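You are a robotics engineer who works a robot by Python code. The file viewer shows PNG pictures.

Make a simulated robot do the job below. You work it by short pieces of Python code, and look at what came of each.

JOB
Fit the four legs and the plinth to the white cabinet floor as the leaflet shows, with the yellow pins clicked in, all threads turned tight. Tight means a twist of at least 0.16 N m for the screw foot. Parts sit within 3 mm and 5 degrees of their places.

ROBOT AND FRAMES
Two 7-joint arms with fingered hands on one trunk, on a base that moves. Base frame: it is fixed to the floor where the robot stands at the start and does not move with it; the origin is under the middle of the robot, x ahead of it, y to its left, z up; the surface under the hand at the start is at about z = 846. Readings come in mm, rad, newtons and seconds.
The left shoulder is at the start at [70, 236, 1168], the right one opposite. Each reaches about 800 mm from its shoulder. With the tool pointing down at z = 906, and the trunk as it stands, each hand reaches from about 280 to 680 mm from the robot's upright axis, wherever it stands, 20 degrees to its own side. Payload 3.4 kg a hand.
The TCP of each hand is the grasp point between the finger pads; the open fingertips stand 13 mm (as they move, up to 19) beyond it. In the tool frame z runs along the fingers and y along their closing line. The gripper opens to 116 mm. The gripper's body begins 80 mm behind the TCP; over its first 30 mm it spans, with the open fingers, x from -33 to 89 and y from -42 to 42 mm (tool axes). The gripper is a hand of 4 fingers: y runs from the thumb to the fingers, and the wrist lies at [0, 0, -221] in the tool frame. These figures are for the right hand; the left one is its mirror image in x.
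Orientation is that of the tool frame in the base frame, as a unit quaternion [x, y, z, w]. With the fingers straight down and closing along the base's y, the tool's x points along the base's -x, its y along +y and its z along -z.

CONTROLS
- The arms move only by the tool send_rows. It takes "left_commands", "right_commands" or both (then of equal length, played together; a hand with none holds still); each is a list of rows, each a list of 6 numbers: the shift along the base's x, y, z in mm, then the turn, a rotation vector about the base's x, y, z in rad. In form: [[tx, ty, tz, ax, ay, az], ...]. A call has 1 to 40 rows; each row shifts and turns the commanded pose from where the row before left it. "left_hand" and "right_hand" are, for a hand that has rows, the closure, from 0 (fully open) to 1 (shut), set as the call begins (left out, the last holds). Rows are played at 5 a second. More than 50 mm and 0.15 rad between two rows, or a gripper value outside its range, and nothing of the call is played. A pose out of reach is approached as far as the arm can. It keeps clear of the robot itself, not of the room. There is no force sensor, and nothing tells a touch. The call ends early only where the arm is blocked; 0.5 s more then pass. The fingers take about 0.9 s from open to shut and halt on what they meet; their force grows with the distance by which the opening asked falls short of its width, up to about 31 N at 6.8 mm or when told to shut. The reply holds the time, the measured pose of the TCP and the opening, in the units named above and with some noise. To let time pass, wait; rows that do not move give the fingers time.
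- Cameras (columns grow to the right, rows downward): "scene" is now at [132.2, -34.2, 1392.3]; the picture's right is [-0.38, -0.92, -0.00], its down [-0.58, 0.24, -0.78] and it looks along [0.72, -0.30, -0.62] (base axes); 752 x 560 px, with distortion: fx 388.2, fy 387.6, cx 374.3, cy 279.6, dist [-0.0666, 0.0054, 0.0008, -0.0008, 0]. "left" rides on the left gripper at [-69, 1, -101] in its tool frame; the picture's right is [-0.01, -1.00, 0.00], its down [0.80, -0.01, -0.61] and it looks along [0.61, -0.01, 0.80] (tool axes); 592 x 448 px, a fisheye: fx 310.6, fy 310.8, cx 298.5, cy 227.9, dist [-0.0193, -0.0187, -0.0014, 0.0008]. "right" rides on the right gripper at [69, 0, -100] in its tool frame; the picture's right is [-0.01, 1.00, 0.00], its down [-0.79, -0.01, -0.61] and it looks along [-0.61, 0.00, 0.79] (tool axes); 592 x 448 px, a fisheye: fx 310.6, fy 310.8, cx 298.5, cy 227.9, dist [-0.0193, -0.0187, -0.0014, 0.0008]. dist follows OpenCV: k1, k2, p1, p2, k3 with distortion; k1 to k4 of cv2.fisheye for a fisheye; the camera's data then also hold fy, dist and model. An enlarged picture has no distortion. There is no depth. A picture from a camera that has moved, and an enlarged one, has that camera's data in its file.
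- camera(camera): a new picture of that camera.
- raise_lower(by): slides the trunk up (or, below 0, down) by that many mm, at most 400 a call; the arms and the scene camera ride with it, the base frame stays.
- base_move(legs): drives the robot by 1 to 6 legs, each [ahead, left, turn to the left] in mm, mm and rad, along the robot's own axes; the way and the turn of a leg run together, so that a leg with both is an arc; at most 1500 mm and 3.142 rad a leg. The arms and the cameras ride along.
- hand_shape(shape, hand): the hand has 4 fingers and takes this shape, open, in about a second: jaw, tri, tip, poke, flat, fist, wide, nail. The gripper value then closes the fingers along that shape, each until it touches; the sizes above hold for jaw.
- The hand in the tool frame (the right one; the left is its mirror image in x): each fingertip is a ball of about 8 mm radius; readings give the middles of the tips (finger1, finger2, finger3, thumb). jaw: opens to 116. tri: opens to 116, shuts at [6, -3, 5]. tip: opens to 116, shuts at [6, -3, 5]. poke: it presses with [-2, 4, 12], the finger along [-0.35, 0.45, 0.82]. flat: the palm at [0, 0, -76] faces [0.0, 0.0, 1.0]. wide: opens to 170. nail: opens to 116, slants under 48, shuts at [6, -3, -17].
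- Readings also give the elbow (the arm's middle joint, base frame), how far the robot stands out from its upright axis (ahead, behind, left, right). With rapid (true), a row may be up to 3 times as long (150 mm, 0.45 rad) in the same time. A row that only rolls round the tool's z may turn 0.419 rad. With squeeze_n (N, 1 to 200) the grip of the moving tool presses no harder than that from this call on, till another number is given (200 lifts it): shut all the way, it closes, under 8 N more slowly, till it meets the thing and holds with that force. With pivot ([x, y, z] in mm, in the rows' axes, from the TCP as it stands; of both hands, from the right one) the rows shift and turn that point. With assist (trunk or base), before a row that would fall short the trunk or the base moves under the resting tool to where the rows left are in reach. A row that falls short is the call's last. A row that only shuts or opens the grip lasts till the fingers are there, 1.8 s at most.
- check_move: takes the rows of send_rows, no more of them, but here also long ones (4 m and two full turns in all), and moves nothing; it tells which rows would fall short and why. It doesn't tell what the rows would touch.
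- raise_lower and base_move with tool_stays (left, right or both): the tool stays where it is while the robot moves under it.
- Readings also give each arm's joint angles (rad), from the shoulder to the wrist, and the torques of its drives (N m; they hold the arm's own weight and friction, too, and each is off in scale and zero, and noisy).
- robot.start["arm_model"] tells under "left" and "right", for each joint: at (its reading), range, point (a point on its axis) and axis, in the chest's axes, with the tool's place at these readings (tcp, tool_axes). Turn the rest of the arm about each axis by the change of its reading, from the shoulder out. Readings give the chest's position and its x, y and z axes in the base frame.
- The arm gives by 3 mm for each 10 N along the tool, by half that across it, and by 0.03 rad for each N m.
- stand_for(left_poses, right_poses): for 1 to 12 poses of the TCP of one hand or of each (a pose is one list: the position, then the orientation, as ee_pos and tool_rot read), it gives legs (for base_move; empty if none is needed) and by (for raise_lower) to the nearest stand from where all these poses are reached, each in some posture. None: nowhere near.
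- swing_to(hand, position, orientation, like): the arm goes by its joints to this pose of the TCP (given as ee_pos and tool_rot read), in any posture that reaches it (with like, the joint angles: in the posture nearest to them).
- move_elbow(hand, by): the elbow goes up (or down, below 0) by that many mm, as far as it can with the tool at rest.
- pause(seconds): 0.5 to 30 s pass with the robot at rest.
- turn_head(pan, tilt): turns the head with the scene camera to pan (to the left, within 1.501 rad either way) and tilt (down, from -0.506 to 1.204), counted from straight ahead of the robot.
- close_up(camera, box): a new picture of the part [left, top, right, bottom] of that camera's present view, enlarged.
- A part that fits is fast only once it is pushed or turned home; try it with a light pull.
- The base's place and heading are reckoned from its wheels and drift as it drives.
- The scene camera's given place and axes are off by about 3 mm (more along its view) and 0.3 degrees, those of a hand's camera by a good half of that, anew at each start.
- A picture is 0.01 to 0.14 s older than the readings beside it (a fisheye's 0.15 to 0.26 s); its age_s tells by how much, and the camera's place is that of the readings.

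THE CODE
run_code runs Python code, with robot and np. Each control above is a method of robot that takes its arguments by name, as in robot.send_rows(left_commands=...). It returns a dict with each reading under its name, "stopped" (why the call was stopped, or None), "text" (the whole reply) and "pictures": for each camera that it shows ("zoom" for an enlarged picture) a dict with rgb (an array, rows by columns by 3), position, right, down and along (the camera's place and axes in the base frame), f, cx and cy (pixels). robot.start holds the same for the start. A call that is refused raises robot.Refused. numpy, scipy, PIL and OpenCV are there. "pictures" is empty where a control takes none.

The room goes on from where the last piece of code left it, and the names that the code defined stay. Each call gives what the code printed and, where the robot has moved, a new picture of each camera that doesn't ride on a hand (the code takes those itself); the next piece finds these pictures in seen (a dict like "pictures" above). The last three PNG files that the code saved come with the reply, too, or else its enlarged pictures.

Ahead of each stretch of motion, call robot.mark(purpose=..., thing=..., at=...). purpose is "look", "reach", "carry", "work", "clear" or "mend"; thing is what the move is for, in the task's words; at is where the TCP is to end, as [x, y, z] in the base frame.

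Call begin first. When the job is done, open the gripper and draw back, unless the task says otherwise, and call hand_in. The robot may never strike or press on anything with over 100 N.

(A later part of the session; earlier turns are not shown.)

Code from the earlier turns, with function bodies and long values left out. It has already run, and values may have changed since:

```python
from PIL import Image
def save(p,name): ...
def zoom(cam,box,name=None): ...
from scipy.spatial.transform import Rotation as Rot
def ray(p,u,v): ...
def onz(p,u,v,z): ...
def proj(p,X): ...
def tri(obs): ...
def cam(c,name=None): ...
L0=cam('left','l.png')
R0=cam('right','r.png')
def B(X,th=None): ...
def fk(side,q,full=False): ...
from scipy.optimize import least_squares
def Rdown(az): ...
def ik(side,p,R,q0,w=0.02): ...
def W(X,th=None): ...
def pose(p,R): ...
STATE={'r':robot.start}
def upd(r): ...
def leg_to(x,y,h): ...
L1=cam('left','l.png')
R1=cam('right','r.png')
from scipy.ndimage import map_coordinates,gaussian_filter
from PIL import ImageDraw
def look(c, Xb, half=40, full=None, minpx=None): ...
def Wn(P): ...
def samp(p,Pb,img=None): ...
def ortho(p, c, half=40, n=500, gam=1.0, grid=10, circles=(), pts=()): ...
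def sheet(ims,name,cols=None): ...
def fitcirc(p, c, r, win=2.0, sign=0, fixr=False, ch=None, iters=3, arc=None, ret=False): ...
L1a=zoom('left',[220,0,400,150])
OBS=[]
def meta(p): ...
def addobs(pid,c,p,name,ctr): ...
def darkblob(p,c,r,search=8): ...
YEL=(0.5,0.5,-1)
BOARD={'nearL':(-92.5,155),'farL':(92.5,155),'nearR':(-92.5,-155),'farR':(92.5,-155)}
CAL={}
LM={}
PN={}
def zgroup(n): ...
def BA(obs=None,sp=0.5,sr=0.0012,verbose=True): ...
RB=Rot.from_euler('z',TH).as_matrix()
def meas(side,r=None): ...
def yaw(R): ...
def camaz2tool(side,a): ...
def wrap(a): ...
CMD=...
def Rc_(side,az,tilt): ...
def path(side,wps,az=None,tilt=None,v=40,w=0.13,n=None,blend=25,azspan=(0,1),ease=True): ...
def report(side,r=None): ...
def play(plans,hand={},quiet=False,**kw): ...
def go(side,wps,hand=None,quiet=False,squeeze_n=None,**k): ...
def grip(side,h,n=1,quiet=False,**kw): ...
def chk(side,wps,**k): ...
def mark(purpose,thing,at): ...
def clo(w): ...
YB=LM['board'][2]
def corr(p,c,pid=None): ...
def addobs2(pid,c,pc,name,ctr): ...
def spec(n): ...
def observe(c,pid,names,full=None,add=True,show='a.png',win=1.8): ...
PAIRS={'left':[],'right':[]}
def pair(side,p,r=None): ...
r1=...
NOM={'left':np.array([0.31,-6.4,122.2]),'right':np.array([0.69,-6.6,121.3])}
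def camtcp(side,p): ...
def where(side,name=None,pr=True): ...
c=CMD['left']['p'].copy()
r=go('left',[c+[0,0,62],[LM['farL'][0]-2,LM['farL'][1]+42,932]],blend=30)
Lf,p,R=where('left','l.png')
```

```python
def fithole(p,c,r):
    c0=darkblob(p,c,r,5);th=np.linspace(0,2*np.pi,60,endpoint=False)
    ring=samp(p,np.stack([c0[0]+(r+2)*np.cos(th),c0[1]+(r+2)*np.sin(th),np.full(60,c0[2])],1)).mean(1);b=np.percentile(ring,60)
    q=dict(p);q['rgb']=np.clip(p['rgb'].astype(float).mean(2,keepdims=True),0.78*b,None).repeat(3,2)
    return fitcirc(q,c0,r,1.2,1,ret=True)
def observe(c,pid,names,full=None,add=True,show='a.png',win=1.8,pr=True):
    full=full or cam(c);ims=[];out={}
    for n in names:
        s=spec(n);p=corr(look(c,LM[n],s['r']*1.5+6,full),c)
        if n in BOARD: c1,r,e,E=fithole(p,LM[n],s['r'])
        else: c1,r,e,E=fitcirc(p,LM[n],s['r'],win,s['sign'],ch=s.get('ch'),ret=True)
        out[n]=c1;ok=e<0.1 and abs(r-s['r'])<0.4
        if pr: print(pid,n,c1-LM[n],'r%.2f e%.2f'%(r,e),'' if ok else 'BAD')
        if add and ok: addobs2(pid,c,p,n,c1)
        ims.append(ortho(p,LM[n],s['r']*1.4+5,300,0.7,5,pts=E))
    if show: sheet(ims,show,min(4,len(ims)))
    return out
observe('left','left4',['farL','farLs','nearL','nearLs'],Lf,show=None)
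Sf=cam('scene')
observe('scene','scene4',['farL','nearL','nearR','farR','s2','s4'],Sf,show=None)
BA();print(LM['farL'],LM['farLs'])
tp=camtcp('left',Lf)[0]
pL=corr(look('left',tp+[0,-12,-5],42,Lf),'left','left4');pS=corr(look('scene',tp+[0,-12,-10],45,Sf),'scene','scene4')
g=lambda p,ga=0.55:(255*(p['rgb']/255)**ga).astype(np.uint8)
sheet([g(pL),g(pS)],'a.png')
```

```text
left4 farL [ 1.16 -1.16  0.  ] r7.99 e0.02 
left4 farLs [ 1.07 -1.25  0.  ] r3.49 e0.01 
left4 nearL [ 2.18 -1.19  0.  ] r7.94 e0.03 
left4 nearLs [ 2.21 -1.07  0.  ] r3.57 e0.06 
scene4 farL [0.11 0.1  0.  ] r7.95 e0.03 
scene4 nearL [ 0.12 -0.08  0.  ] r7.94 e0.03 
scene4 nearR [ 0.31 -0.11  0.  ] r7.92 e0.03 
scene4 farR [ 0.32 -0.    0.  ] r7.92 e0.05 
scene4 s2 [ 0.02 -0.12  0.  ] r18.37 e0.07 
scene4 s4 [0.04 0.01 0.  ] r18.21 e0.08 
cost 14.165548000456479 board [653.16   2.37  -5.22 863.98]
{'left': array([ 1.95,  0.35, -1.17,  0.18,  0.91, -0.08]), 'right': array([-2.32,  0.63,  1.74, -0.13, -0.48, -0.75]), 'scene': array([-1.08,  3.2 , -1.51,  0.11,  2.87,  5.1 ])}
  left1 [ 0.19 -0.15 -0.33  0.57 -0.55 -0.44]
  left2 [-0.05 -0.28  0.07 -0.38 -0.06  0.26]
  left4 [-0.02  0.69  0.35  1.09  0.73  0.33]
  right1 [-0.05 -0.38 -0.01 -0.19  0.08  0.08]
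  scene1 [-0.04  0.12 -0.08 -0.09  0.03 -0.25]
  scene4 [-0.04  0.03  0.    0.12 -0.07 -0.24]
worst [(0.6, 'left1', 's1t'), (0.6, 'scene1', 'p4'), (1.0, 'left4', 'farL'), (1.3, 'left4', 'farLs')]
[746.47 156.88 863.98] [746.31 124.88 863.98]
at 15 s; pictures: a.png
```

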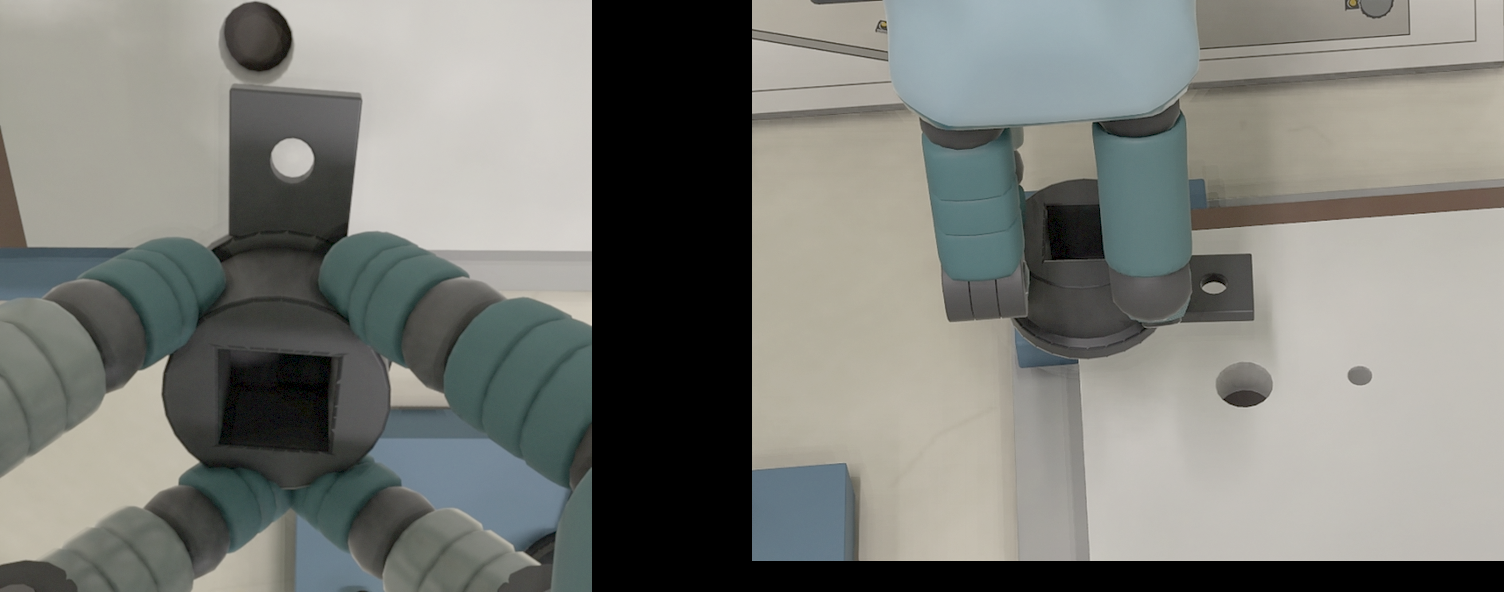

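```python
def mcirc(c,r,n=60,a0=0,a1=360):
    t=np.radians(np.linspace(a0,a1,n,endpoint=False));P=np.stack([c[0]+r*np.cos(t),c[1]+r*np.sin(t),np.full(n,float(c[2]))],1)
    return P,np.stack([-np.sin(t),np.cos(t),0*t],1)
def mline(a,b,n=12):
    a,b=np.array(a,float),np.array(b,float);t=(np.arange(n)+0.5)/n;return a+np.outer(t,b-a),np.tile((b-a)/np.linalg.norm(b-a),(n,1))
def mcat(L): return np.concatenate([a for a,b in L]),np.concatenate([b for a,b in L])
def msq(h,z,n=8): return mcat([mline((h,-h*.8,z),(h,h*.8,z),n),mline((-h,-h*.8,z),(-h,h*.8,z),n),mline((-h*.8,h,z),(h*.8,h,z),n),mline((-h*.8,-h,z),(h*.8,-h,z),n)])
SOCK=mcat([mcirc((0,0,0),18.3,70),msq(9.4,0),mcirc((32,0,-20.2),3.6,24),mline((24,10,-20.2),(41,10,-20.2)),mline((24,-10,-20.2),(41,-10,-20.2)),mline((42,-9,-20.2),(42,9,-20.2))])
def Rpart(x): return Rot.from_rotvec([x[4],x[5],0]).as_matrix()@Rot.from_euler('z',x[3]).as_matrix()
def edgefit(pics,model,x0,wins=(2.5,1.5,0.9,0.6),prior=(5,5,5,0.2,0.05,0.05),gam=0.5,show='b.png',chan=None,pr=True):
    # x = u,v,z,yaw,tilt about u,tilt about v ; model may be a list (one per picture) or a function of (x,pic)
    x=np.array(x0,float);x0=x.copy()
    G=[gaussian_filter((255*(p['rgb']/255.)**gam),(1.0,1.0,0)) for p in pics]
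    if chan is not None: G=[(g@np.array(chan,float))[...,None] for g in G]
    for win in wins:
        data=[]
        for k,p in enumerate(pics):
            M,T=model(x,p) if callable(model) else (model[k] if isinstance(model,list) else model)
            R=Rpart(x);P=M@R.T+x[:3];uv=proj(p,Wn(P));t=proj(p,Wn(P+0.1*T@R.T))-uv;t/=np.linalg.norm(t,axis=1,keepdims=True);nr=np.stack([-t[:,1],t[:,0]],1)
            sc=p['f']/np.mean((Wn(P)-p['position'])@p['along']);s=np.linspace(-win*sc,win*sc,41)
            I=0
            for dt in(-1.5,0,1.5):
                Q=uv[:,None]+s[None,:,None]*nr[:,None]+dt*t[:,None]
                I=I+np.stack([map_coordinates(G[k][...,c],[Q[...,1],Q[...,0]],order=1,mode='nearest') for c in range(G[k].shape[2])],-1)/3
            D=np.linalg.norm(np.gradient(I,axis=1),axis=2)/(s[1]-s[0]);Dw=D*np.exp(-0.5*(s/(win*sc*0.9))**2)
            j=Dw.argmax(1);ok=(j>0)&(j<40);j=np.clip(j,1,39);i=np.arange(len(j));y0,y1,y2=D[i,j-1],D[i,j],D[i,j+1]
            off=s[j]+np.clip(0.5*(y0-y2)/(y0-2*y1+y2-1e-9),-1,1)*(s[1]-s[0]);E=uv+off[:,None]*nr
            h,w=p['rgb'].shape[:2];ok&=(uv[:,0]>3)&(uv[:,0]<w-3)&(uv[:,1]>3)&(uv[:,1]<h-3)
            data.append((p,M,E,nr,sc,np.clip(y1/4,0,1)*ok))
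        def f(x):
            R=Rpart(x);return np.concatenate([wt*((proj(p,Wn(M@R.T+x[:3]))-E)*nr).sum(1)/sc for p,M,E,nr,sc,wt in data]+[(x-x0)/np.array(prior)*0.15])
        x=least_squares(f,x,loss='cauchy',f_scale=win*0.2,x_scale=[1,1,1,.03,.03,.03]).x
    if show:
        ims=[]
        for p,M,E,nr,sc,wt in data:
            im=Image.fromarray((255*(p['rgb']/255.)**0.55).astype(np.uint8));d=ImageDraw.Draw(im)
            for a in proj(p,Wn(M@Rpart(x).T+x[:3])): d.ellipse([a[0]-1,a[1]-1,a[0]+1,a[1]+1],fill=(255,0,0))
            ims.append(im)
        sheet(ims,show)
    if pr: print('pose',x[:3],'yaw %.2f tilt %.2f %.2f deg'%tuple(np.degrees(x[3:])),'med',[round(float(np.median(np.abs(((proj(p,Wn(M@Rpart(x).T+x[:3]))-E)*nr).sum(1)/sc)[wt>0.3])),2) for p,M,E,nr,sc,wt in data])
    return x
print('tray s2');pt=corr(look('scene',LM['s2']+[0,-12,-10],45,Sf),'scene','scene4');xt=edgefit([pt,corr(L1a,'left','left1')],SOCK,[*LM['s2'],-np.pi/2,0,0],show='a.png')
print('held',tp)
x=edgefit([pL],SOCK,[tp[0]+1,tp[1]-2,tp[2]+3,-np.pi/2-0.05,0,0])
x=edgefit([pL,pS],SOCK,x)
```

```text
tray s2
pose [637.11 325.31 880.63] yaw -90.08 tilt 0.39 0.04 deg med [0.07, 0.08]
held [740.82 198.3  932.75]
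pose [741.38 196.2  938.7 ] yaw -93.26 tilt -0.08 1.70 deg med [0.1]
pose [741.35 196.   938.33] yaw -92.53 tilt 1.28 2.84 deg med [0.13, 0.08]
at 15 s; pictures: a.png, b.png
```

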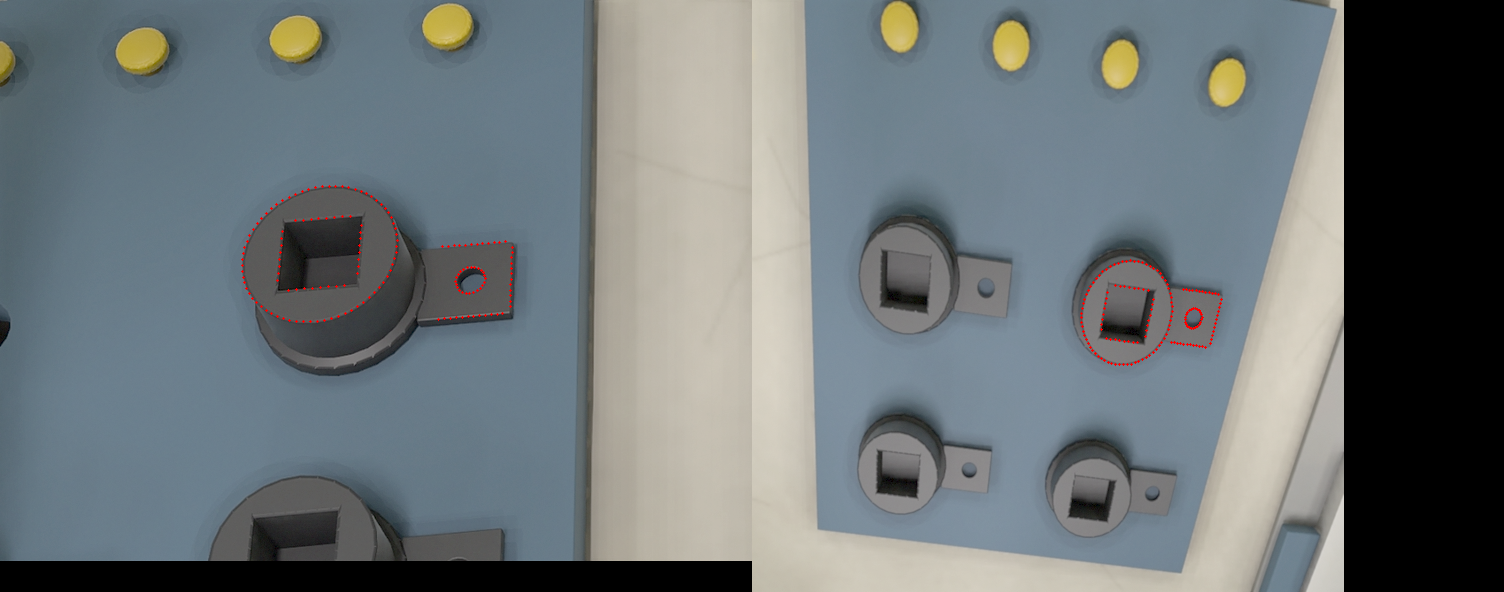

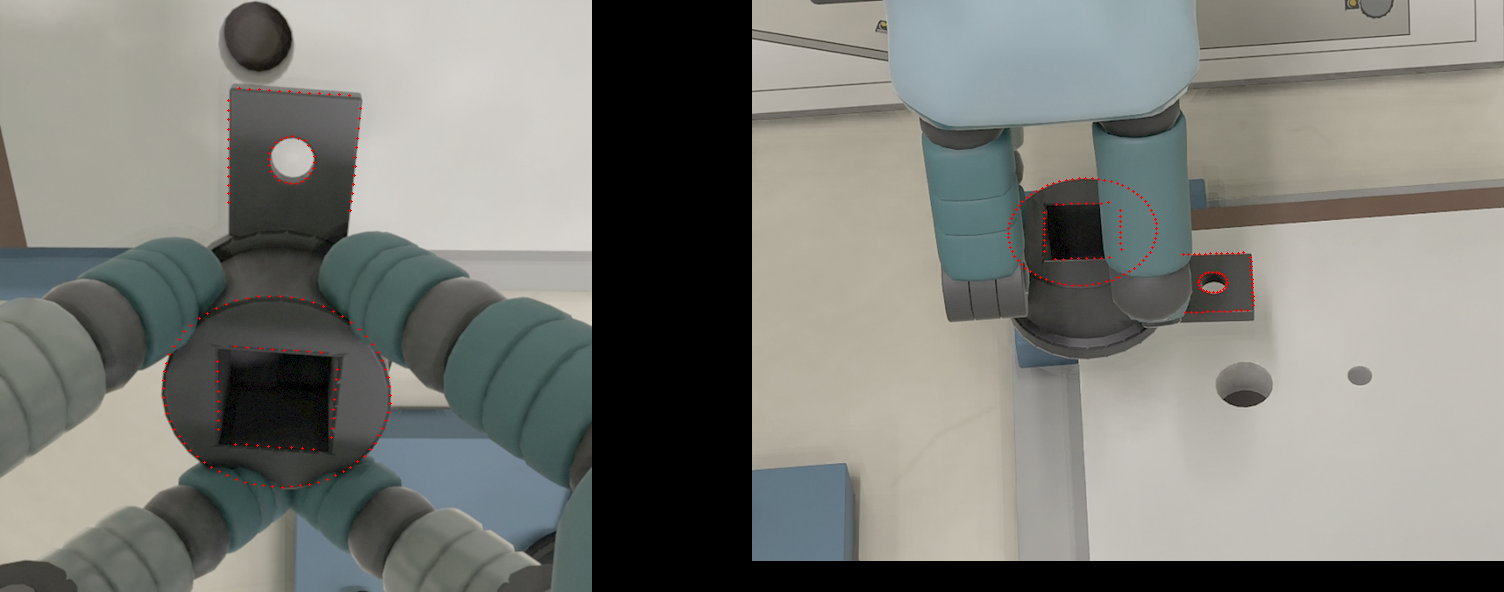

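```python
c=LM['s2'].copy()
for z,r,arc in [(860.1,20,[(140,240)]),(856,20,[(140,240)])]:
    print(z,fitcirc(pt,[c[0],c[1],z],r,0.8,0,fixr=True,arc=arc))
def crop(p,Xb,half,out=700,gam=0.5):
    uv=proj(p,W(Xb))[0];sc=p['f']/((W(Xb)-p['position'])@p['along']);h=half*sc
    im=Image.fromarray((255*(p['rgb']/255.)**gam).astype(np.uint8)).transform((out,out),Image.EXTENT,(uv[0]-h+.5,uv[1]-h+.5,uv[0]+h+.5,uv[1]+h+.5),Image.BICUBIC)
    return im,(lambda P:(proj(p,Wn(P))-uv+h)*out/(2*h)-0.5)
def overlay(p,Xb,half,P=None,out=700,gam=0.5):
    im,f=crop(p,Xb,half,out,gam);d=ImageDraw.Draw(im)
    if P is not None:
        for a in f(P): d.ellipse([a[0]-1,a[1]-1,a[0]+1,a[1]+1],fill=(255,0,0))
    return im
def sockmodel(x,p):
    v=Rpart(x).T@(B(p['position'])-x[:3]);L=[mcirc((0,0,0),18.2,70),msq(9.5,0),mcirc((32,0,-20.2),3.65,24)]
    for a,b,nrm,pt_ in [((24,10),(41,10),(0,1),(30,10)),((24,-10),(41,-10),(0,-1),(30,-10)),((42,-9),(42,9),(1,0),(42,0))]:
        vis=(v[:2]-pt_)@np.array(nrm)>0
        L.append(mline((*a,-24.2 if vis else -20.2),(*b,-24.2 if vis else -20.2)))
    az=np.degrees(np.arctan2(v[1],v[0]));P,T=mcirc((0,0,-24.2),20,40,az-70,az+70);k=~((P[:,0]>0)&(abs(P[:,1])<13));L.append((P[k],T[k]))
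    return mcat(L)
xt=np.r_[LM['s2'],-np.pi/2+YB,0,0]
M=sockmodel(xt,pt)[0]@Rpart(xt).T+xt[:3]
x2=edgefit([pL,pS],sockmodel,x,wins=(1.2,0.8,0.6),show=None)
sheet([overlay(pt,LM['s2']+[0,-10,-12],36,M),overlay(pS,x2[:3]+[0,-10,-12],36,sockmodel(x2,pS)[0]@Rpart(x2).T+x2[:3])],'a.png')
sheet([overlay(pL,x2[:3]+[0,-14,-10],36,sockmodel(x2,pL)[0]@Rpart(x2).T+x2[:3],900)],'b.png')
```

```text
860.1 (array([636.97, 325.47, 860.1 ]), 20, np.float64(0.0708090153743859))
856 (array([636.51, 325.28, 856.  ]), 20, np.float64(0.06257317702765164))
pose [741.2  196.11 938.31] yaw -92.24 tilt 1.21 2.90 deg med [0.17, 0.13]
at 15 s; pictures: a.png, b.png
```

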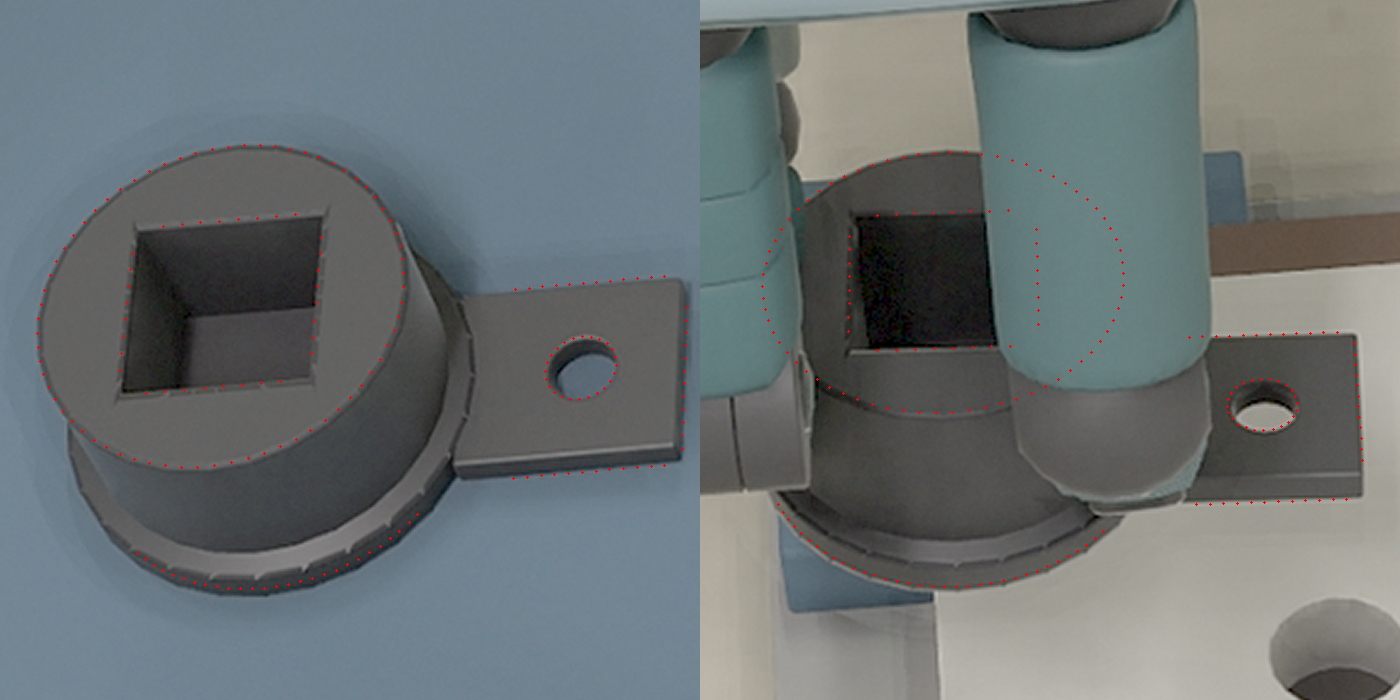

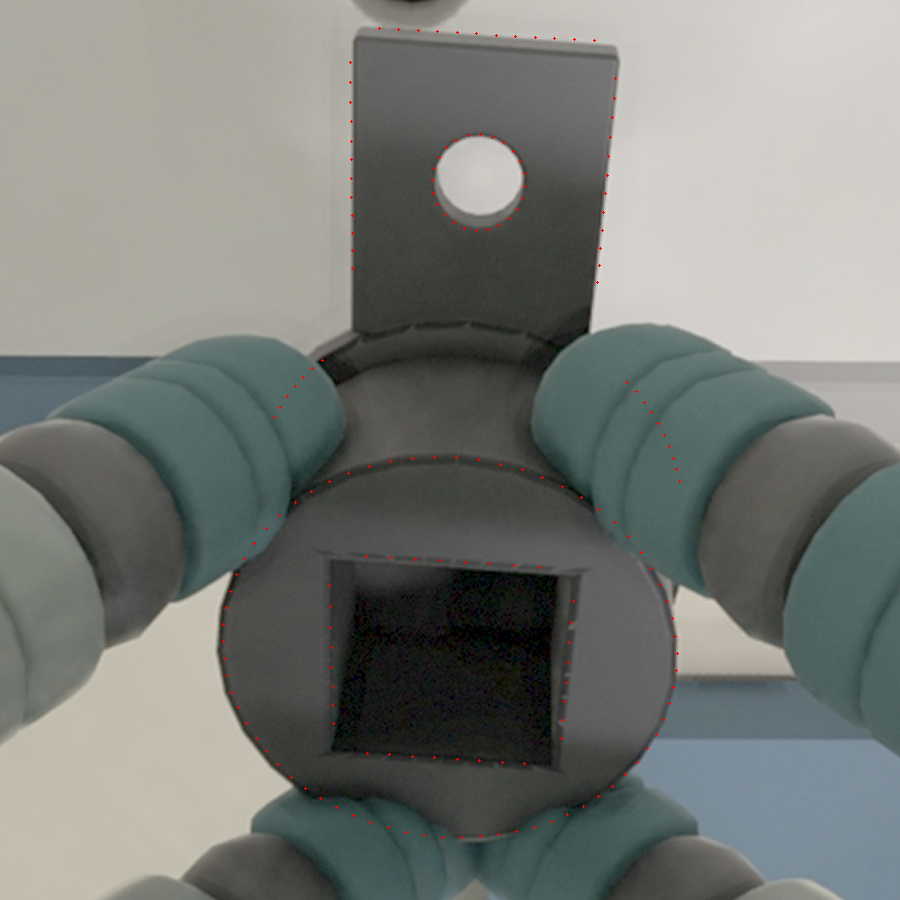

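```python
def sockmodel(x,p):
    v=Rpart(x).T@(B(p['position'])-x[:3]);L=[mcirc((0,0,0),18.2,70),msq(9.5,0),mcirc((32,0,-20.2),3.6,24)]
    for a,b,nrm,pt_ in [((24,9.75),(41,9.75),(0,1),(30,10)),((24,-9.75),(41,-9.75),(0,-1),(30,-10)),((41.75,-9),(41.75,9),(1,0),(42,0))]:
        vis=(v[:2]-pt_)@np.array(nrm)>0
        L.append(mline((*a,-23.7 if vis else -20.2),(*b,-23.7 if vis else -20.2)))
    if abs(p['position'][2]-x[2])>300:
        az=np.degrees(np.arctan2(v[1],v[0]));P,T=mcirc((0,0,-23.7),20.75,40,az-70,az+70);k=~((P[:,0]>0)&(abs(P[:,1])<13));L.append((P[k],T[k]))
    return mcat(L)
x=edgefit([pL,pS],sockmodel,x2,wins=(1.2,0.8,0.6),show=None)
def retarget(side,x,tcp,xt,gain_tilt=1.0):
    # command that takes the held part from pose x to pose xt
    xt=np.array(xt,float);xt2=xt.copy();xt2[4:]=x[4:]+(xt[4:]-x[4:])*gain_tilt
    dR=Rpart(xt2)@Rpart(x).T;c=CMD[side];p=c['p']+(xt[:3]+dR@(tcp-x[:3])-tcp)
    Rn=dR@Rc_(side,c['az'],c['tilt']);z=-Rn[:,2];ax=np.cross([0,0,1.],z);tl=ax/max(np.linalg.norm(ax),1e-9)*np.arcsin(np.linalg.norm(ax))
    R0=Rot.from_rotvec(-tl).as_matrix()@Rn;az=c['az']+wrap(yaw(R0)-camaz2tool(side,c['az']))
    return p,az,tl
def inhand(x,tcp,R): return R.T@(x[:3]-tcp),R.T@Rpart(x)
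def predict(ih,tcp,R):
    Rp=R@ih[1];z=Rp[:,2];ax=np.cross([0,0,1.],z);tl=ax/max(np.linalg.norm(ax),1e-9)*np.arcsin(np.linalg.norm(ax))
    return np.r_[tcp+R@ih[0],yaw(Rot.from_rotvec(-tl).as_matrix()@Rp),tl[:2]]
tp,Rt=camtcp('left',Lf);IH=inhand(x,tp,Rt);print(IH[0])
YB=LM['board'][2]
p,az,tl=retarget('left',x,tp,[*LM['farL'][:2],903,-np.pi/2+YB,0,0]);print(p,az,tl)
r=go('left',[p+[0,0,10],p],az=az,tilt=tl,v=15,blend=10)
Lf,tp,Rt=where('left','l.png');Sf=cam('scene')
observe('left','left5',['nearL','nearLs'],Lf,show=None);observe('scene','scene5',['nearL','nearR','farR'],Sf,show=None);BA(verbose=False)
x0=predict(IH,tp,Rt);print('pred',x0[:3],np.degrees(x0[3:]))
pL=corr(look('left',x0[:3]+[0,-12,-8],42,Lf),'left','left5');pS=corr(look('scene',x0[:3]+[0,-12,-15],45,Sf),'scene','scene5')
x=edgefit([pL,pS],sockmodel,x0,wins=(1.5,1.0,0.6));print('hole',LM['farL'],PN['left5'])
```

```text
pose [741.15 195.83 938.44] yaw -92.74 tilt 1.36 2.27 deg med [0.16, 0.08]
[-2.45  0.33 -5.71]
[749.83 160.15 896.49] -1.532913519504357 [-0.02 -0.04  0.  ]
left t 17.0 cmd [749.83 160.15 896.49] az-87.8 err [-0.89  1.53  2.21] rot(mrad) [ 0.29  4.43 -4.69] w 14.9 
   q [ 1.47 -0.05 -1.59  1.08 -1.68  1.48 -2.08] tq [13.09 -1.03  5.54  0.69 -0.06  0.06  0.13] elbow [ 558.48  414.36 1138.7 ]
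NOTE ["left joints allow a turn about the tool's z of: [0.873, -5.061]"]
left camTCP [749.46 160.14 896.79] err [-0.37 -0.01  0.3 ] rot [ 0.69  5.15 -4.77]
left5 nearL [ 1.98 -0.93  0.  ] r7.95 e0.02 
left5 nearLs [ 1.83 -0.74  0.  ] r3.50 e0.02 
scene5 nearL [ 0.03 -0.03  0.  ] r7.94 e0.03 
scene5 nearR [ 0.13 -0.05  0.  ] r7.93 e0.03 
scene5 farR [0.14 0.04 0.  ] r7.93 e0.04 
pred [749.67 157.83 902.56] [-90.54  -0.15   0.17]
pose [750.14 157.91 902.44] yaw -91.82 tilt -0.84 -0.81 deg med [0.24, 0.11]
hole [746.55 156.77 863.92] [-0.12  0.42  0.46  0.8   0.33 -0.07]
at 17 s; pictures: scene, l.png, b.png
```

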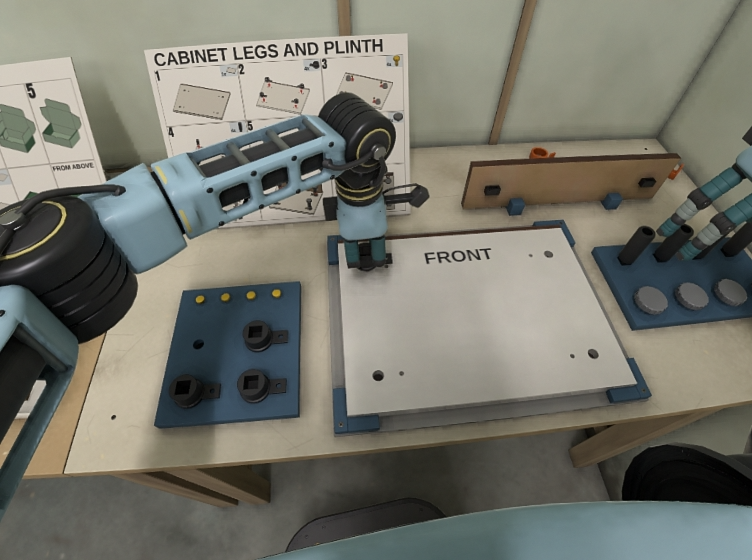

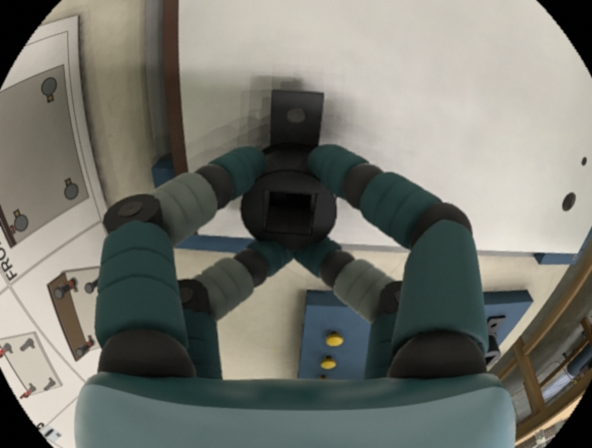

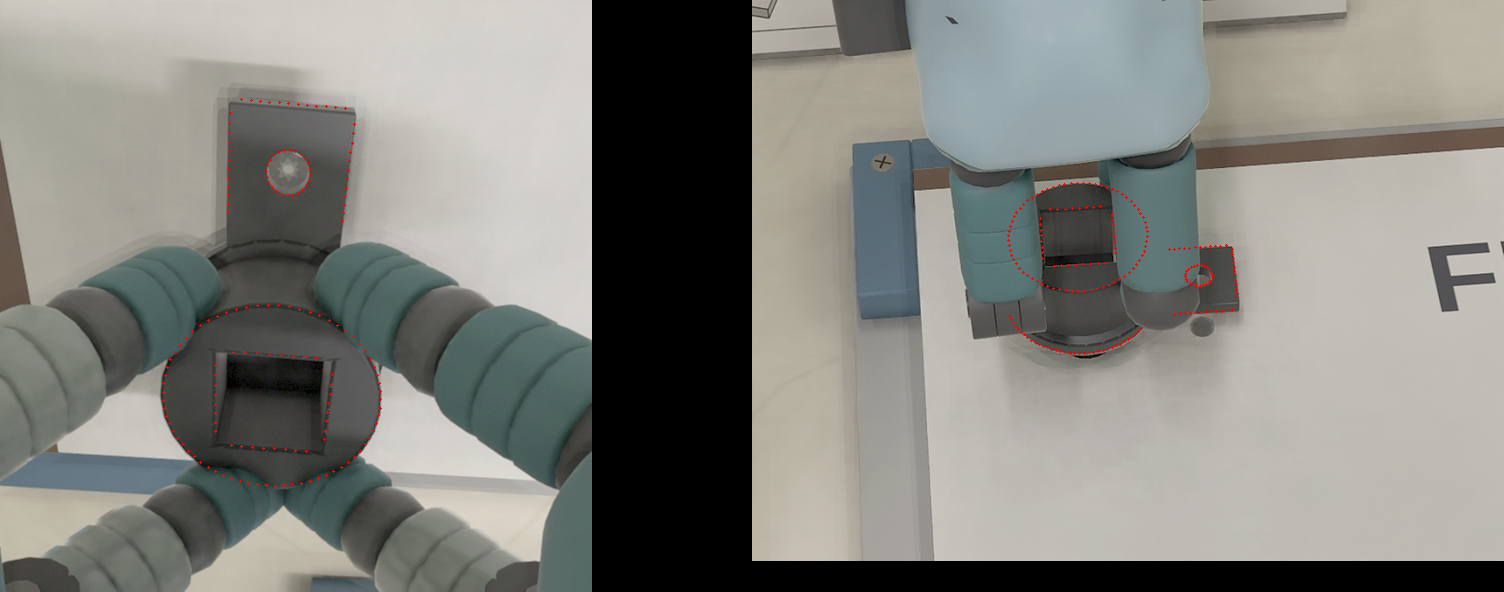

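```python
def edgeline(p,a,b,win=3,n=25):
    # offsets (mm, level, to the left of a->b) of the strongest edge
    a,b=np.array(a,float),np.array(b,float);d=(b-a)/np.linalg.norm(b-a);nr=np.array([-d[1],d[0],0]);s=np.linspace(-win,win,61);out=[]
    g=gaussian_filter(p['rgb'].astype(float).mean(2),0.8)
    for t in np.linspace(0,1,n):
        I=samp(p,a+(b-a)*t+np.outer(s,nr),g);D=np.abs(np.gradient(gaussian_filter(I,1.5)));j=D.argmax();w=D[max(0,j-4):j+5];out.append((s[max(0,j-4):j+5]*w).sum()/w.sum())
    return np.median(out),np.std(out)
def bpt(a,b,z=0):
    u,v,t,zb=LM['board'];return np.array([u+a*np.cos(t)-b*np.sin(t),v+a*np.sin(t)+b*np.cos(t),zb+z])
for nm,full,cn,pid in [('scene',Sf,'scene','scene5'),('left',Lf,'left','left5'),('left raw',Lf,'left',None)]:
    p1=corr(look(cn,bpt(150,110),30,full),cn,pid);p2=corr(look(cn,bpt(20,200),30,full),cn,pid)
    print(nm,'front',edgeline(p1,bpt(150,95),bpt(150,125),5),'left',edgeline(p2,bpt(5,200),bpt(35,200),3))
sheet([p1,p2],'a.png')
```

```text
scene front (np.float64(0.2184085892342411), np.float64(1.8066424367836493)) left (np.float64(-0.10663757385298926), np.float64(0.01083251008087532))
left front (np.float64(-0.1756497848427148), np.float64(0.007991915591651855)) left (np.float64(-0.3623604230324307), np.float64(1.7037626784643995))
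left raw front (np.float64(-0.4514477849926464), np.float64(0.00875277352951425)) left (np.float64(0.3036241159369777), np.float64(1.6649901909841813))
at 17 s; pictures: a.png
```

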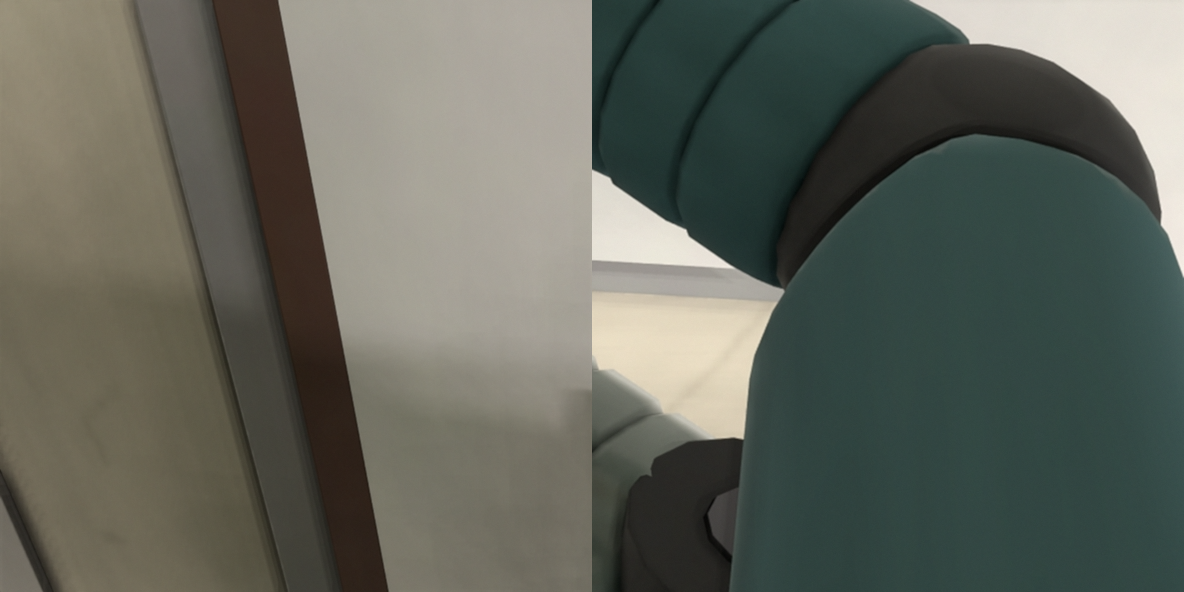

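```python
def mix(x0,x,k=0.6):
    y=x.copy();y[3]=x0[3]+wrap(x[3]-x0[3])*0.8;y[4:]=x0[4:]+(x[4:]-x0[4:])*k;return y
xm=mix(x0,x);IH=inhand(xm,tp,Rt)
p,az,tl=retarget('left',xm,tp,[*LM['farL'][:2],899.5,-np.pi/2+YB,0,0]);print(p,az,tl)
r=go('left',[p],az=az,tilt=tl,n=2)
Lf,tp,Rt=where('left');x0=predict(IH,tp,Rt);print('pred',x0[:3],np.degrees(x0[3:]),'hole',LM['farL'])
```

```text
[746.16 159.05 893.58] -1.5109836691042737 [-0.01 -0.03  0.  ]
left t 18.0 cmd [746.16 159.05 893.58] az-86.6 err [-0.19  2.3   2.42] rot(mrad) [ 4.27 -0.65  1.28] w 14.8 
   q [ 1.47 -0.06 -1.59  1.09 -1.68  1.48 -2.04] tq [13.02 -1.76  5.43  0.46 -0.05 -0.04 -0.04] elbow [ 557.56  410.71 1138.6 ]
NOTE ["left joints allow a turn about the tool's z of: [0.873, -5.061]"]
left camTCP [745.65 159.52 896.1 ] err [-0.51  0.47  2.52] rot [ 1.85 -2.35  1.03]
pred [746.39 157.25 901.73] [-89.97   0.08  -0.43] hole [746.55 156.77 863.92]
at 18 s; pictures: scene
```

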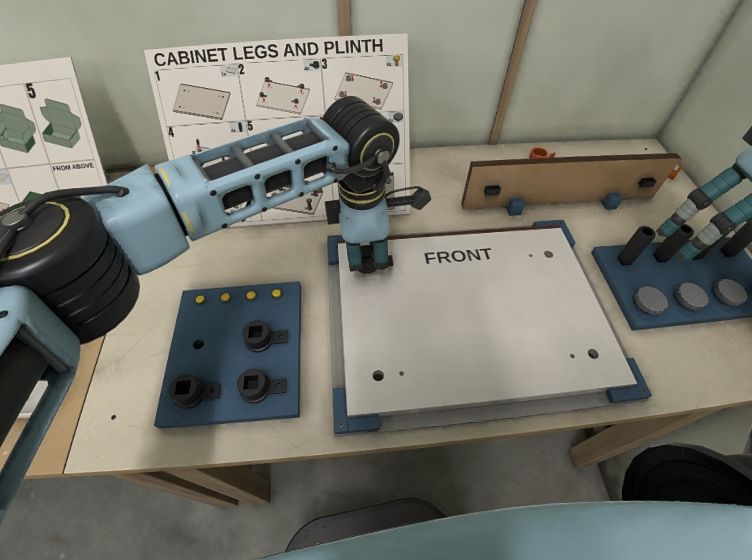

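```python
def force(side,r=None,ref=None):
    # rough force on the tool (bench frame) from the torque change against a free reading
    r=r or STATE['r'];q=np.array(r[side+'_joint angles']);t,R,P,A=fk(side,q,True)
    J=np.cross(A,(t-P)/1000);dt=np.array(r[side+'_joint torques'])-np.array(ref[side+'_joint torques'])
    w=np.array([1,1,1.5,1.5,5,5,5]);F=-np.linalg.lstsq(J*w[:,None],dt*w,rcond=None)[0]
    return RB.T@np.array(r['chest axes']).T@F
ref=STATE['r']
c=CMD['left']['p'].copy()
r=go('left',[[c[0],c[1]-0.3,880.0]],v=3.5)
print('F',force('left',r,ref),r['left_fingertips'])
Lf,tp,Rt=where('left','l.png');x0=predict(IH,tp,Rt);print('pred',x0[:3],np.degrees(x0[3:]),'hole',LM['farL'])
Sf=cam('scene');PN['left6']=PN['left5'];PN['scene6']=PN['scene5']
pL=corr(look('left',x0[:3]+[0,-12,-8],42,Lf),'left','left5');pS=corr(look('scene',x0[:3]+[0,-12,-15],45,Sf),'scene','scene5')
x=edgefit([pL,pS],sockmodel,x0,wins=(2,1.0,0.6))
```

```text
left t 20.0 cmd [746.16 158.75 880.  ] az-86.6 err [0.18 1.75 3.4 ] rot(mrad) [ 4.24 -0.62  3.03] w 15.0 
   q [ 1.45 -0.06 -1.61  1.07 -1.69  1.46 -2.04] tq [11.45 -1.37  4.56  0.   -0.25  0.01 -0.01] elbow [ 561.36  410.77 1131.5 ]
NOTE ["left joints allow a turn about the tool's z of: [0.873, -5.061]"]
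F [-0.74 -0.49  3.5 ] [[-19.3, 17.8, 3.0], [18.8, 5.1, 2.6], [19.4, -5.4, 0.6], [-20.1, -11.9, 3.5]]
left camTCP [745.28 160.08 882.48] err [-0.88  1.33  2.48] rot [3.5  0.69 0.91]
pred [746.03 157.8  888.11] [-89.97   0.17  -0.26] hole [746.55 156.77 863.92]
pose [746.22 157.57 888.25] yaw -90.30 tilt -1.02 -0.18 deg med [0.19, 0.1]
at 20 s; pictures: scene, l.png, b.png
```

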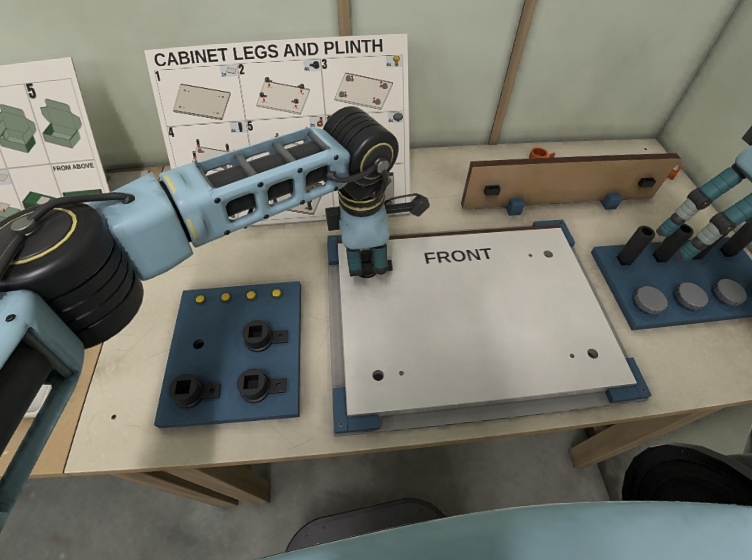

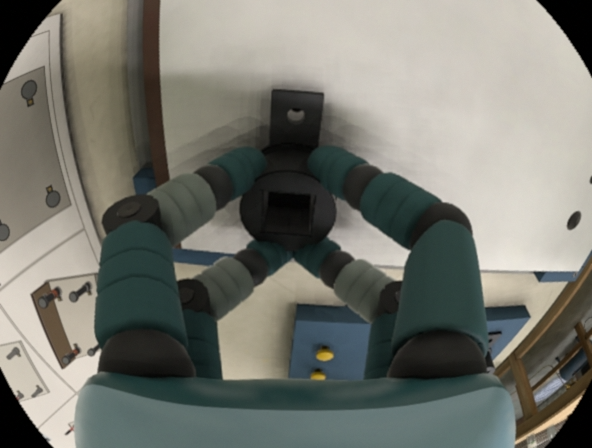

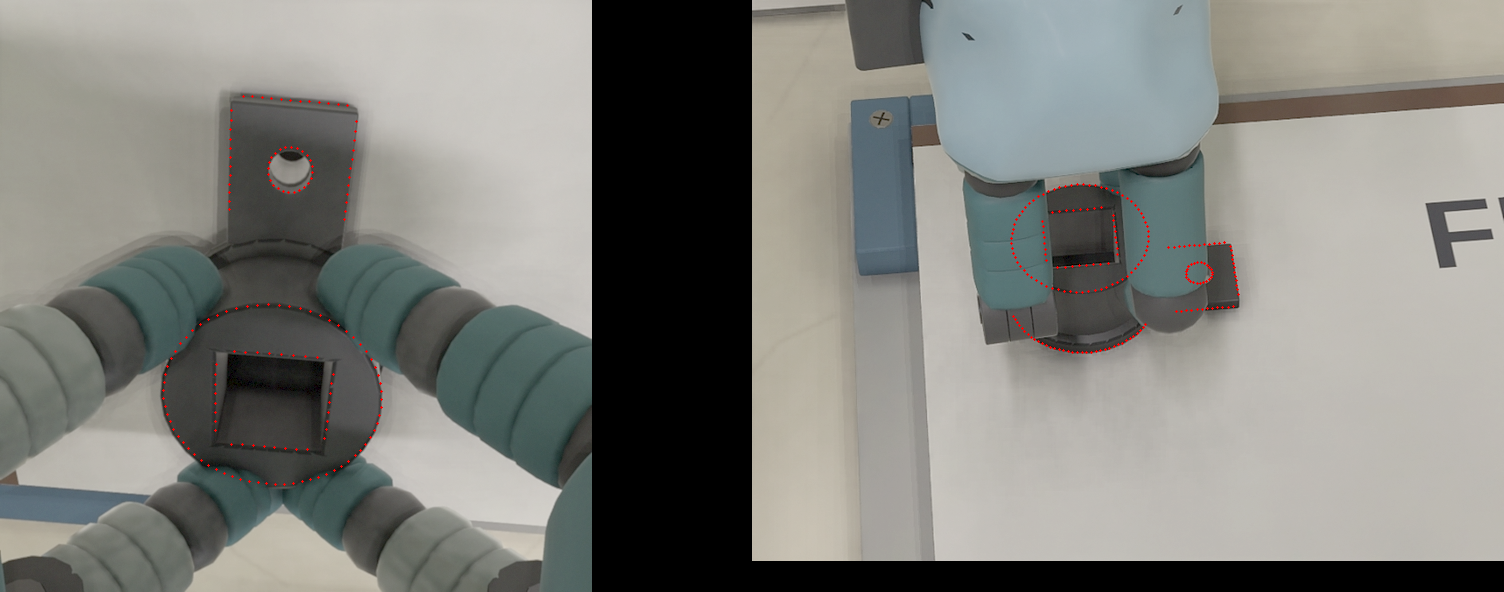

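```python
def fitsock(side,IH,show='b.png',scene=True,pid=None,spid=None,wins=(2,1.0,0.6)):
    f,tp,Rt=where(side);x0=predict(IH,tp,Rt);d=Rpart(x0)@[12,0,-8]
    ps=[corr(look(side,x0[:3]+d,42,f),side,pid)]
    if scene: ps.append(corr(look('scene',x0[:3]+d,45),'scene',spid))
    x=edgefit(ps,sockmodel,x0,wins=wins,show=show);return x,x0,tp,Rt
mark('work','leg socket',[746.2,158.3,877])
r=go('left',[[746.4,158.2,875.5]],n=3)
print('F',force('left',r,ref),r['left_fingertips'])
x,x0,tp,Rt=fitsock('left',IH,'a.png',pid='left5',spid='scene5')
r=go('left',[[746.4,158.2,885.5]],n=3)
print('F',force('left',r,ref),r['left_fingertips'])
x,x0,tp,Rt=fitsock('left',IH,'b.png',pid='left5',spid='scene5')
```

```text
left t 21.2 cmd [746.4 158.2 875.5] az-86.6 err [-0.37  2.21  7.5 ] rot(mrad) [ 6.1  -1.48  0.35] w 15.6 
   q [ 1.45 -0.07 -1.61  1.07 -1.69  1.46 -2.04] tq [ 7.04 -0.78  1.73  0.09 -0.02 -0.14  0.01] elbow [ 561.36  410.77 1131.5 ]
NOTE ["left joints allow a turn about the tool's z of: [0.873, -5.061]"]
F [-0.71  0.44 14.06] [[-19.3, 17.8, 3.0], [18.8, 5.1, 2.6], [19.4, -5.4, 0.6], [-20.1, -11.9, 3.5]]
left camTCP [744.04 160.76 883.19] err [-2.36  2.56  7.69] rot [ 6.8  -1.9  -0.28]
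pose [745.1  157.66 889.72] yaw -90.46 tilt -0.72 0.10 deg med [0.16, 0.12]
left t 22.4 cmd [746.4 158.2 885.5] az-86.6 err [-0.73  1.69  0.7 ] rot(mrad) [2.43 0.23 3.  ] w 15.5 
   q [ 1.45 -0.06 -1.6   1.08 -1.69  1.47 -2.04] tq [13.8  -0.88  5.9  -0.05 -0.28 -0.18  0.1 ] elbow [ 559.09  409.98 1133.7 ]
NOTE ["left joints allow a turn about the tool's z of: [0.873, -5.061]"]
F [-1.34 -0.19 -1.19] [[-19.3, 17.8, 3.0], [18.8, 5.1, 2.6], [19.4, -5.4, 0.6], [-20.1, -11.9, 3.5]]
left camTCP [746.06 159.5  885.69] err [-0.34  1.3   0.19] rot [ 3.27 -0.77  1.78]
pose [747.06 157.02 891.22] yaw -90.01 tilt -0.21 0.40 deg med [0.16, 0.16]
at 22 s; pictures: scene, a.png, b.png
```

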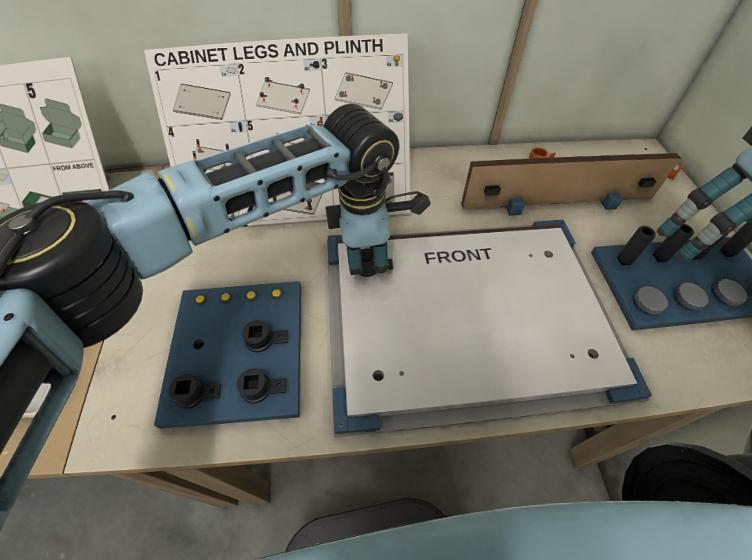

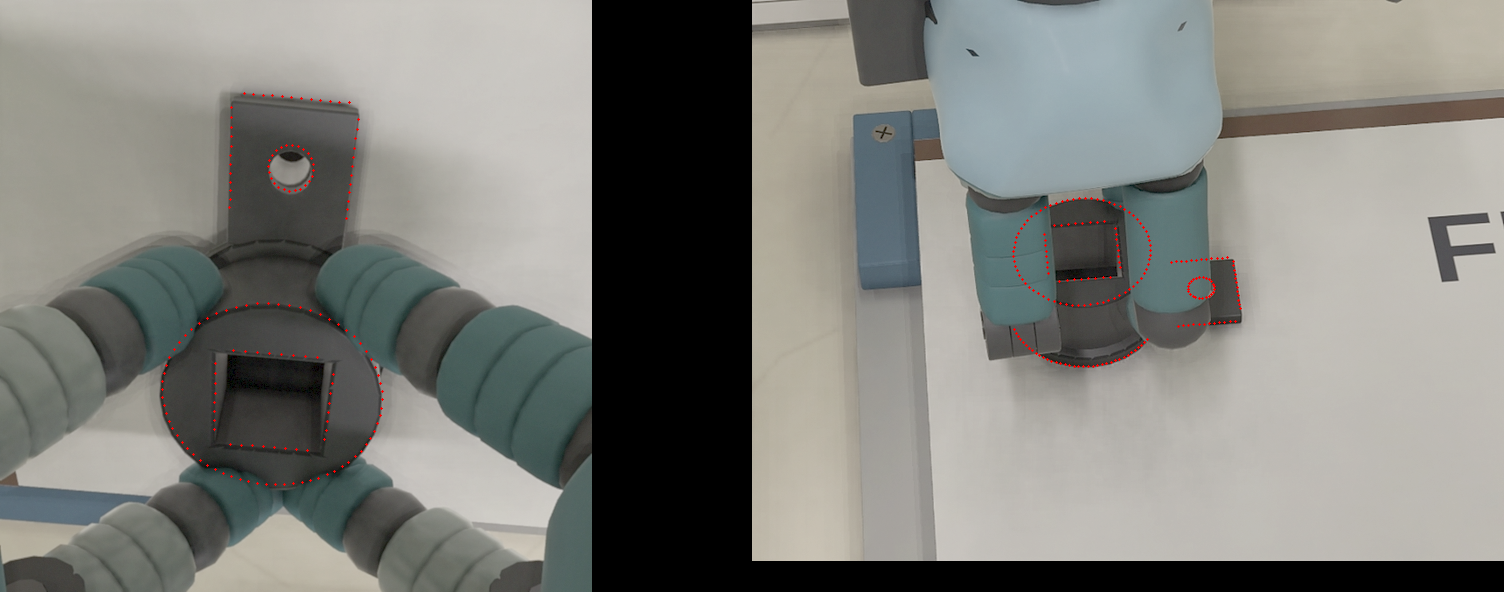

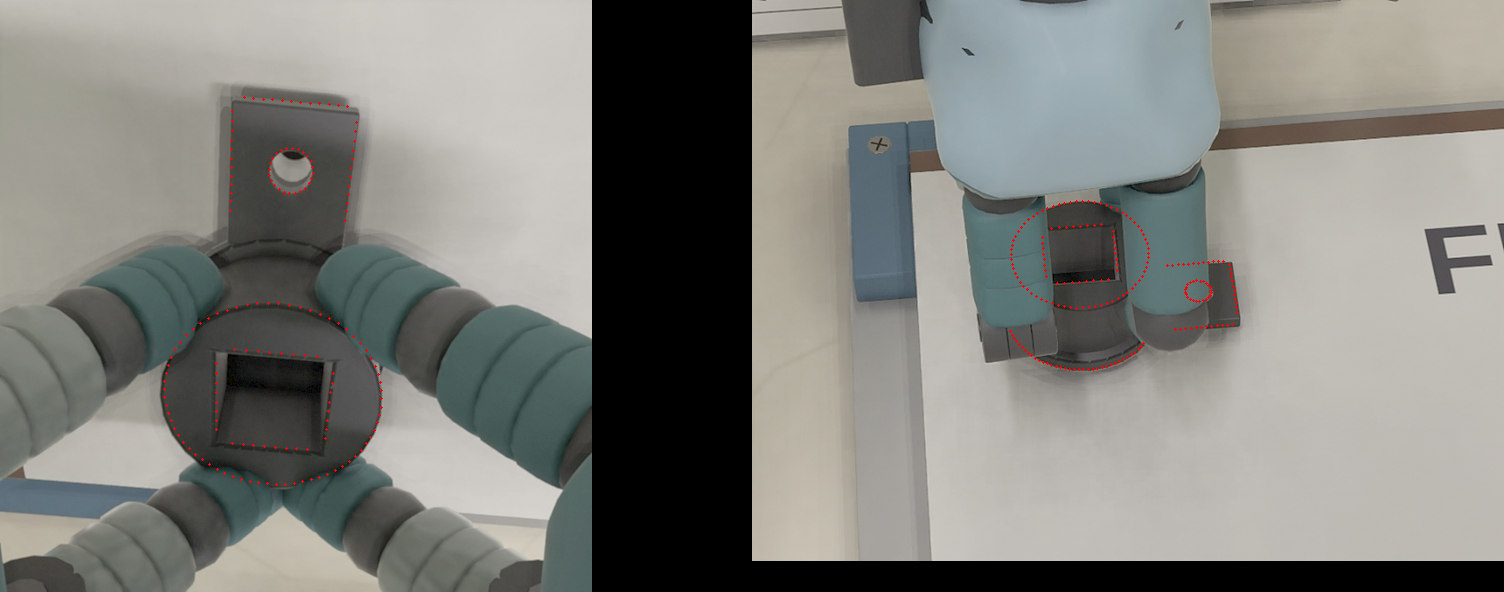

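```python
r=go('left',[[746.5,158.3,878.5]],n=3)
print('F',force('left',r,ref))
mark('clear','leg socket',[746.5,158.3,925])
r=grip('left',clo(46))
print('F',force('left',r,ref))
x,x0,tp,Rt=fitsock('left',IH,'b.png',pid='left5',spid='scene5')
print('tray top',[ (z,fitcirc(corr(look('scene',[637.9,415.5,856],25),'scene','scene5'),[637.9,415.5,z],8,1.5,1)) for z in (856,858)],LM['s1'])
```

```text
left t 23.6 cmd [746.5 158.3 878.5] az-86.6 err [-0.29  1.87  3.8 ] rot(mrad) [ 4.27 -0.65  1.28] w 15.5 
   q [ 1.45 -0.07 -1.61  1.07 -1.69  1.46 -2.04] tq [ 9.3  -1.35  2.71 -0.04  0.02  0.02  0.08] elbow [ 559.25  409.6  1136.1 ]
NOTE ["left joints allow a turn about the tool's z of: [0.873, -5.061]"]
F [-0.07 -0.13  9.2 ]
left t 25.0 cmd [746.5 158.3 878.5] az-86.6 err [-0.49  1.47  0.5 ] rot(mrad) [2.46 0.2  1.24] w 46.4 
   q [ 1.44 -0.07 -1.61  1.07 -1.7   1.45 -2.04] tq [12.93 -2.15  5.27  0.36 -0.04 -0.01  0.06] elbow [ 556.93  409.38 1131.6 ]
NOTE ["left joints allow a turn about the tool's z of: [0.873, -5.061]"]
F [ 0.11 -0.01  0.31]
left camTCP [745.65 159.72 879.99] err [-0.85  1.42  1.49] rot [ 3.89 -1.42  2.36]
pose [746.67 157.   888.87] yaw -90.61 tilt 0.27 0.64 deg med [0.21, 0.16]
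tray top [(856, (array([637.95, 415.3 , 856.  ]), np.float64(8.196466260660767), np.float64(0.03010138379860905))), (858, (array([636.88, 414.39, 858.  ]), np.float64(8.164016141826485), np.float64(0.033730086082767285)))] [637.92 415.44 880.09]
at 25 s; pictures: scene, b.png
```

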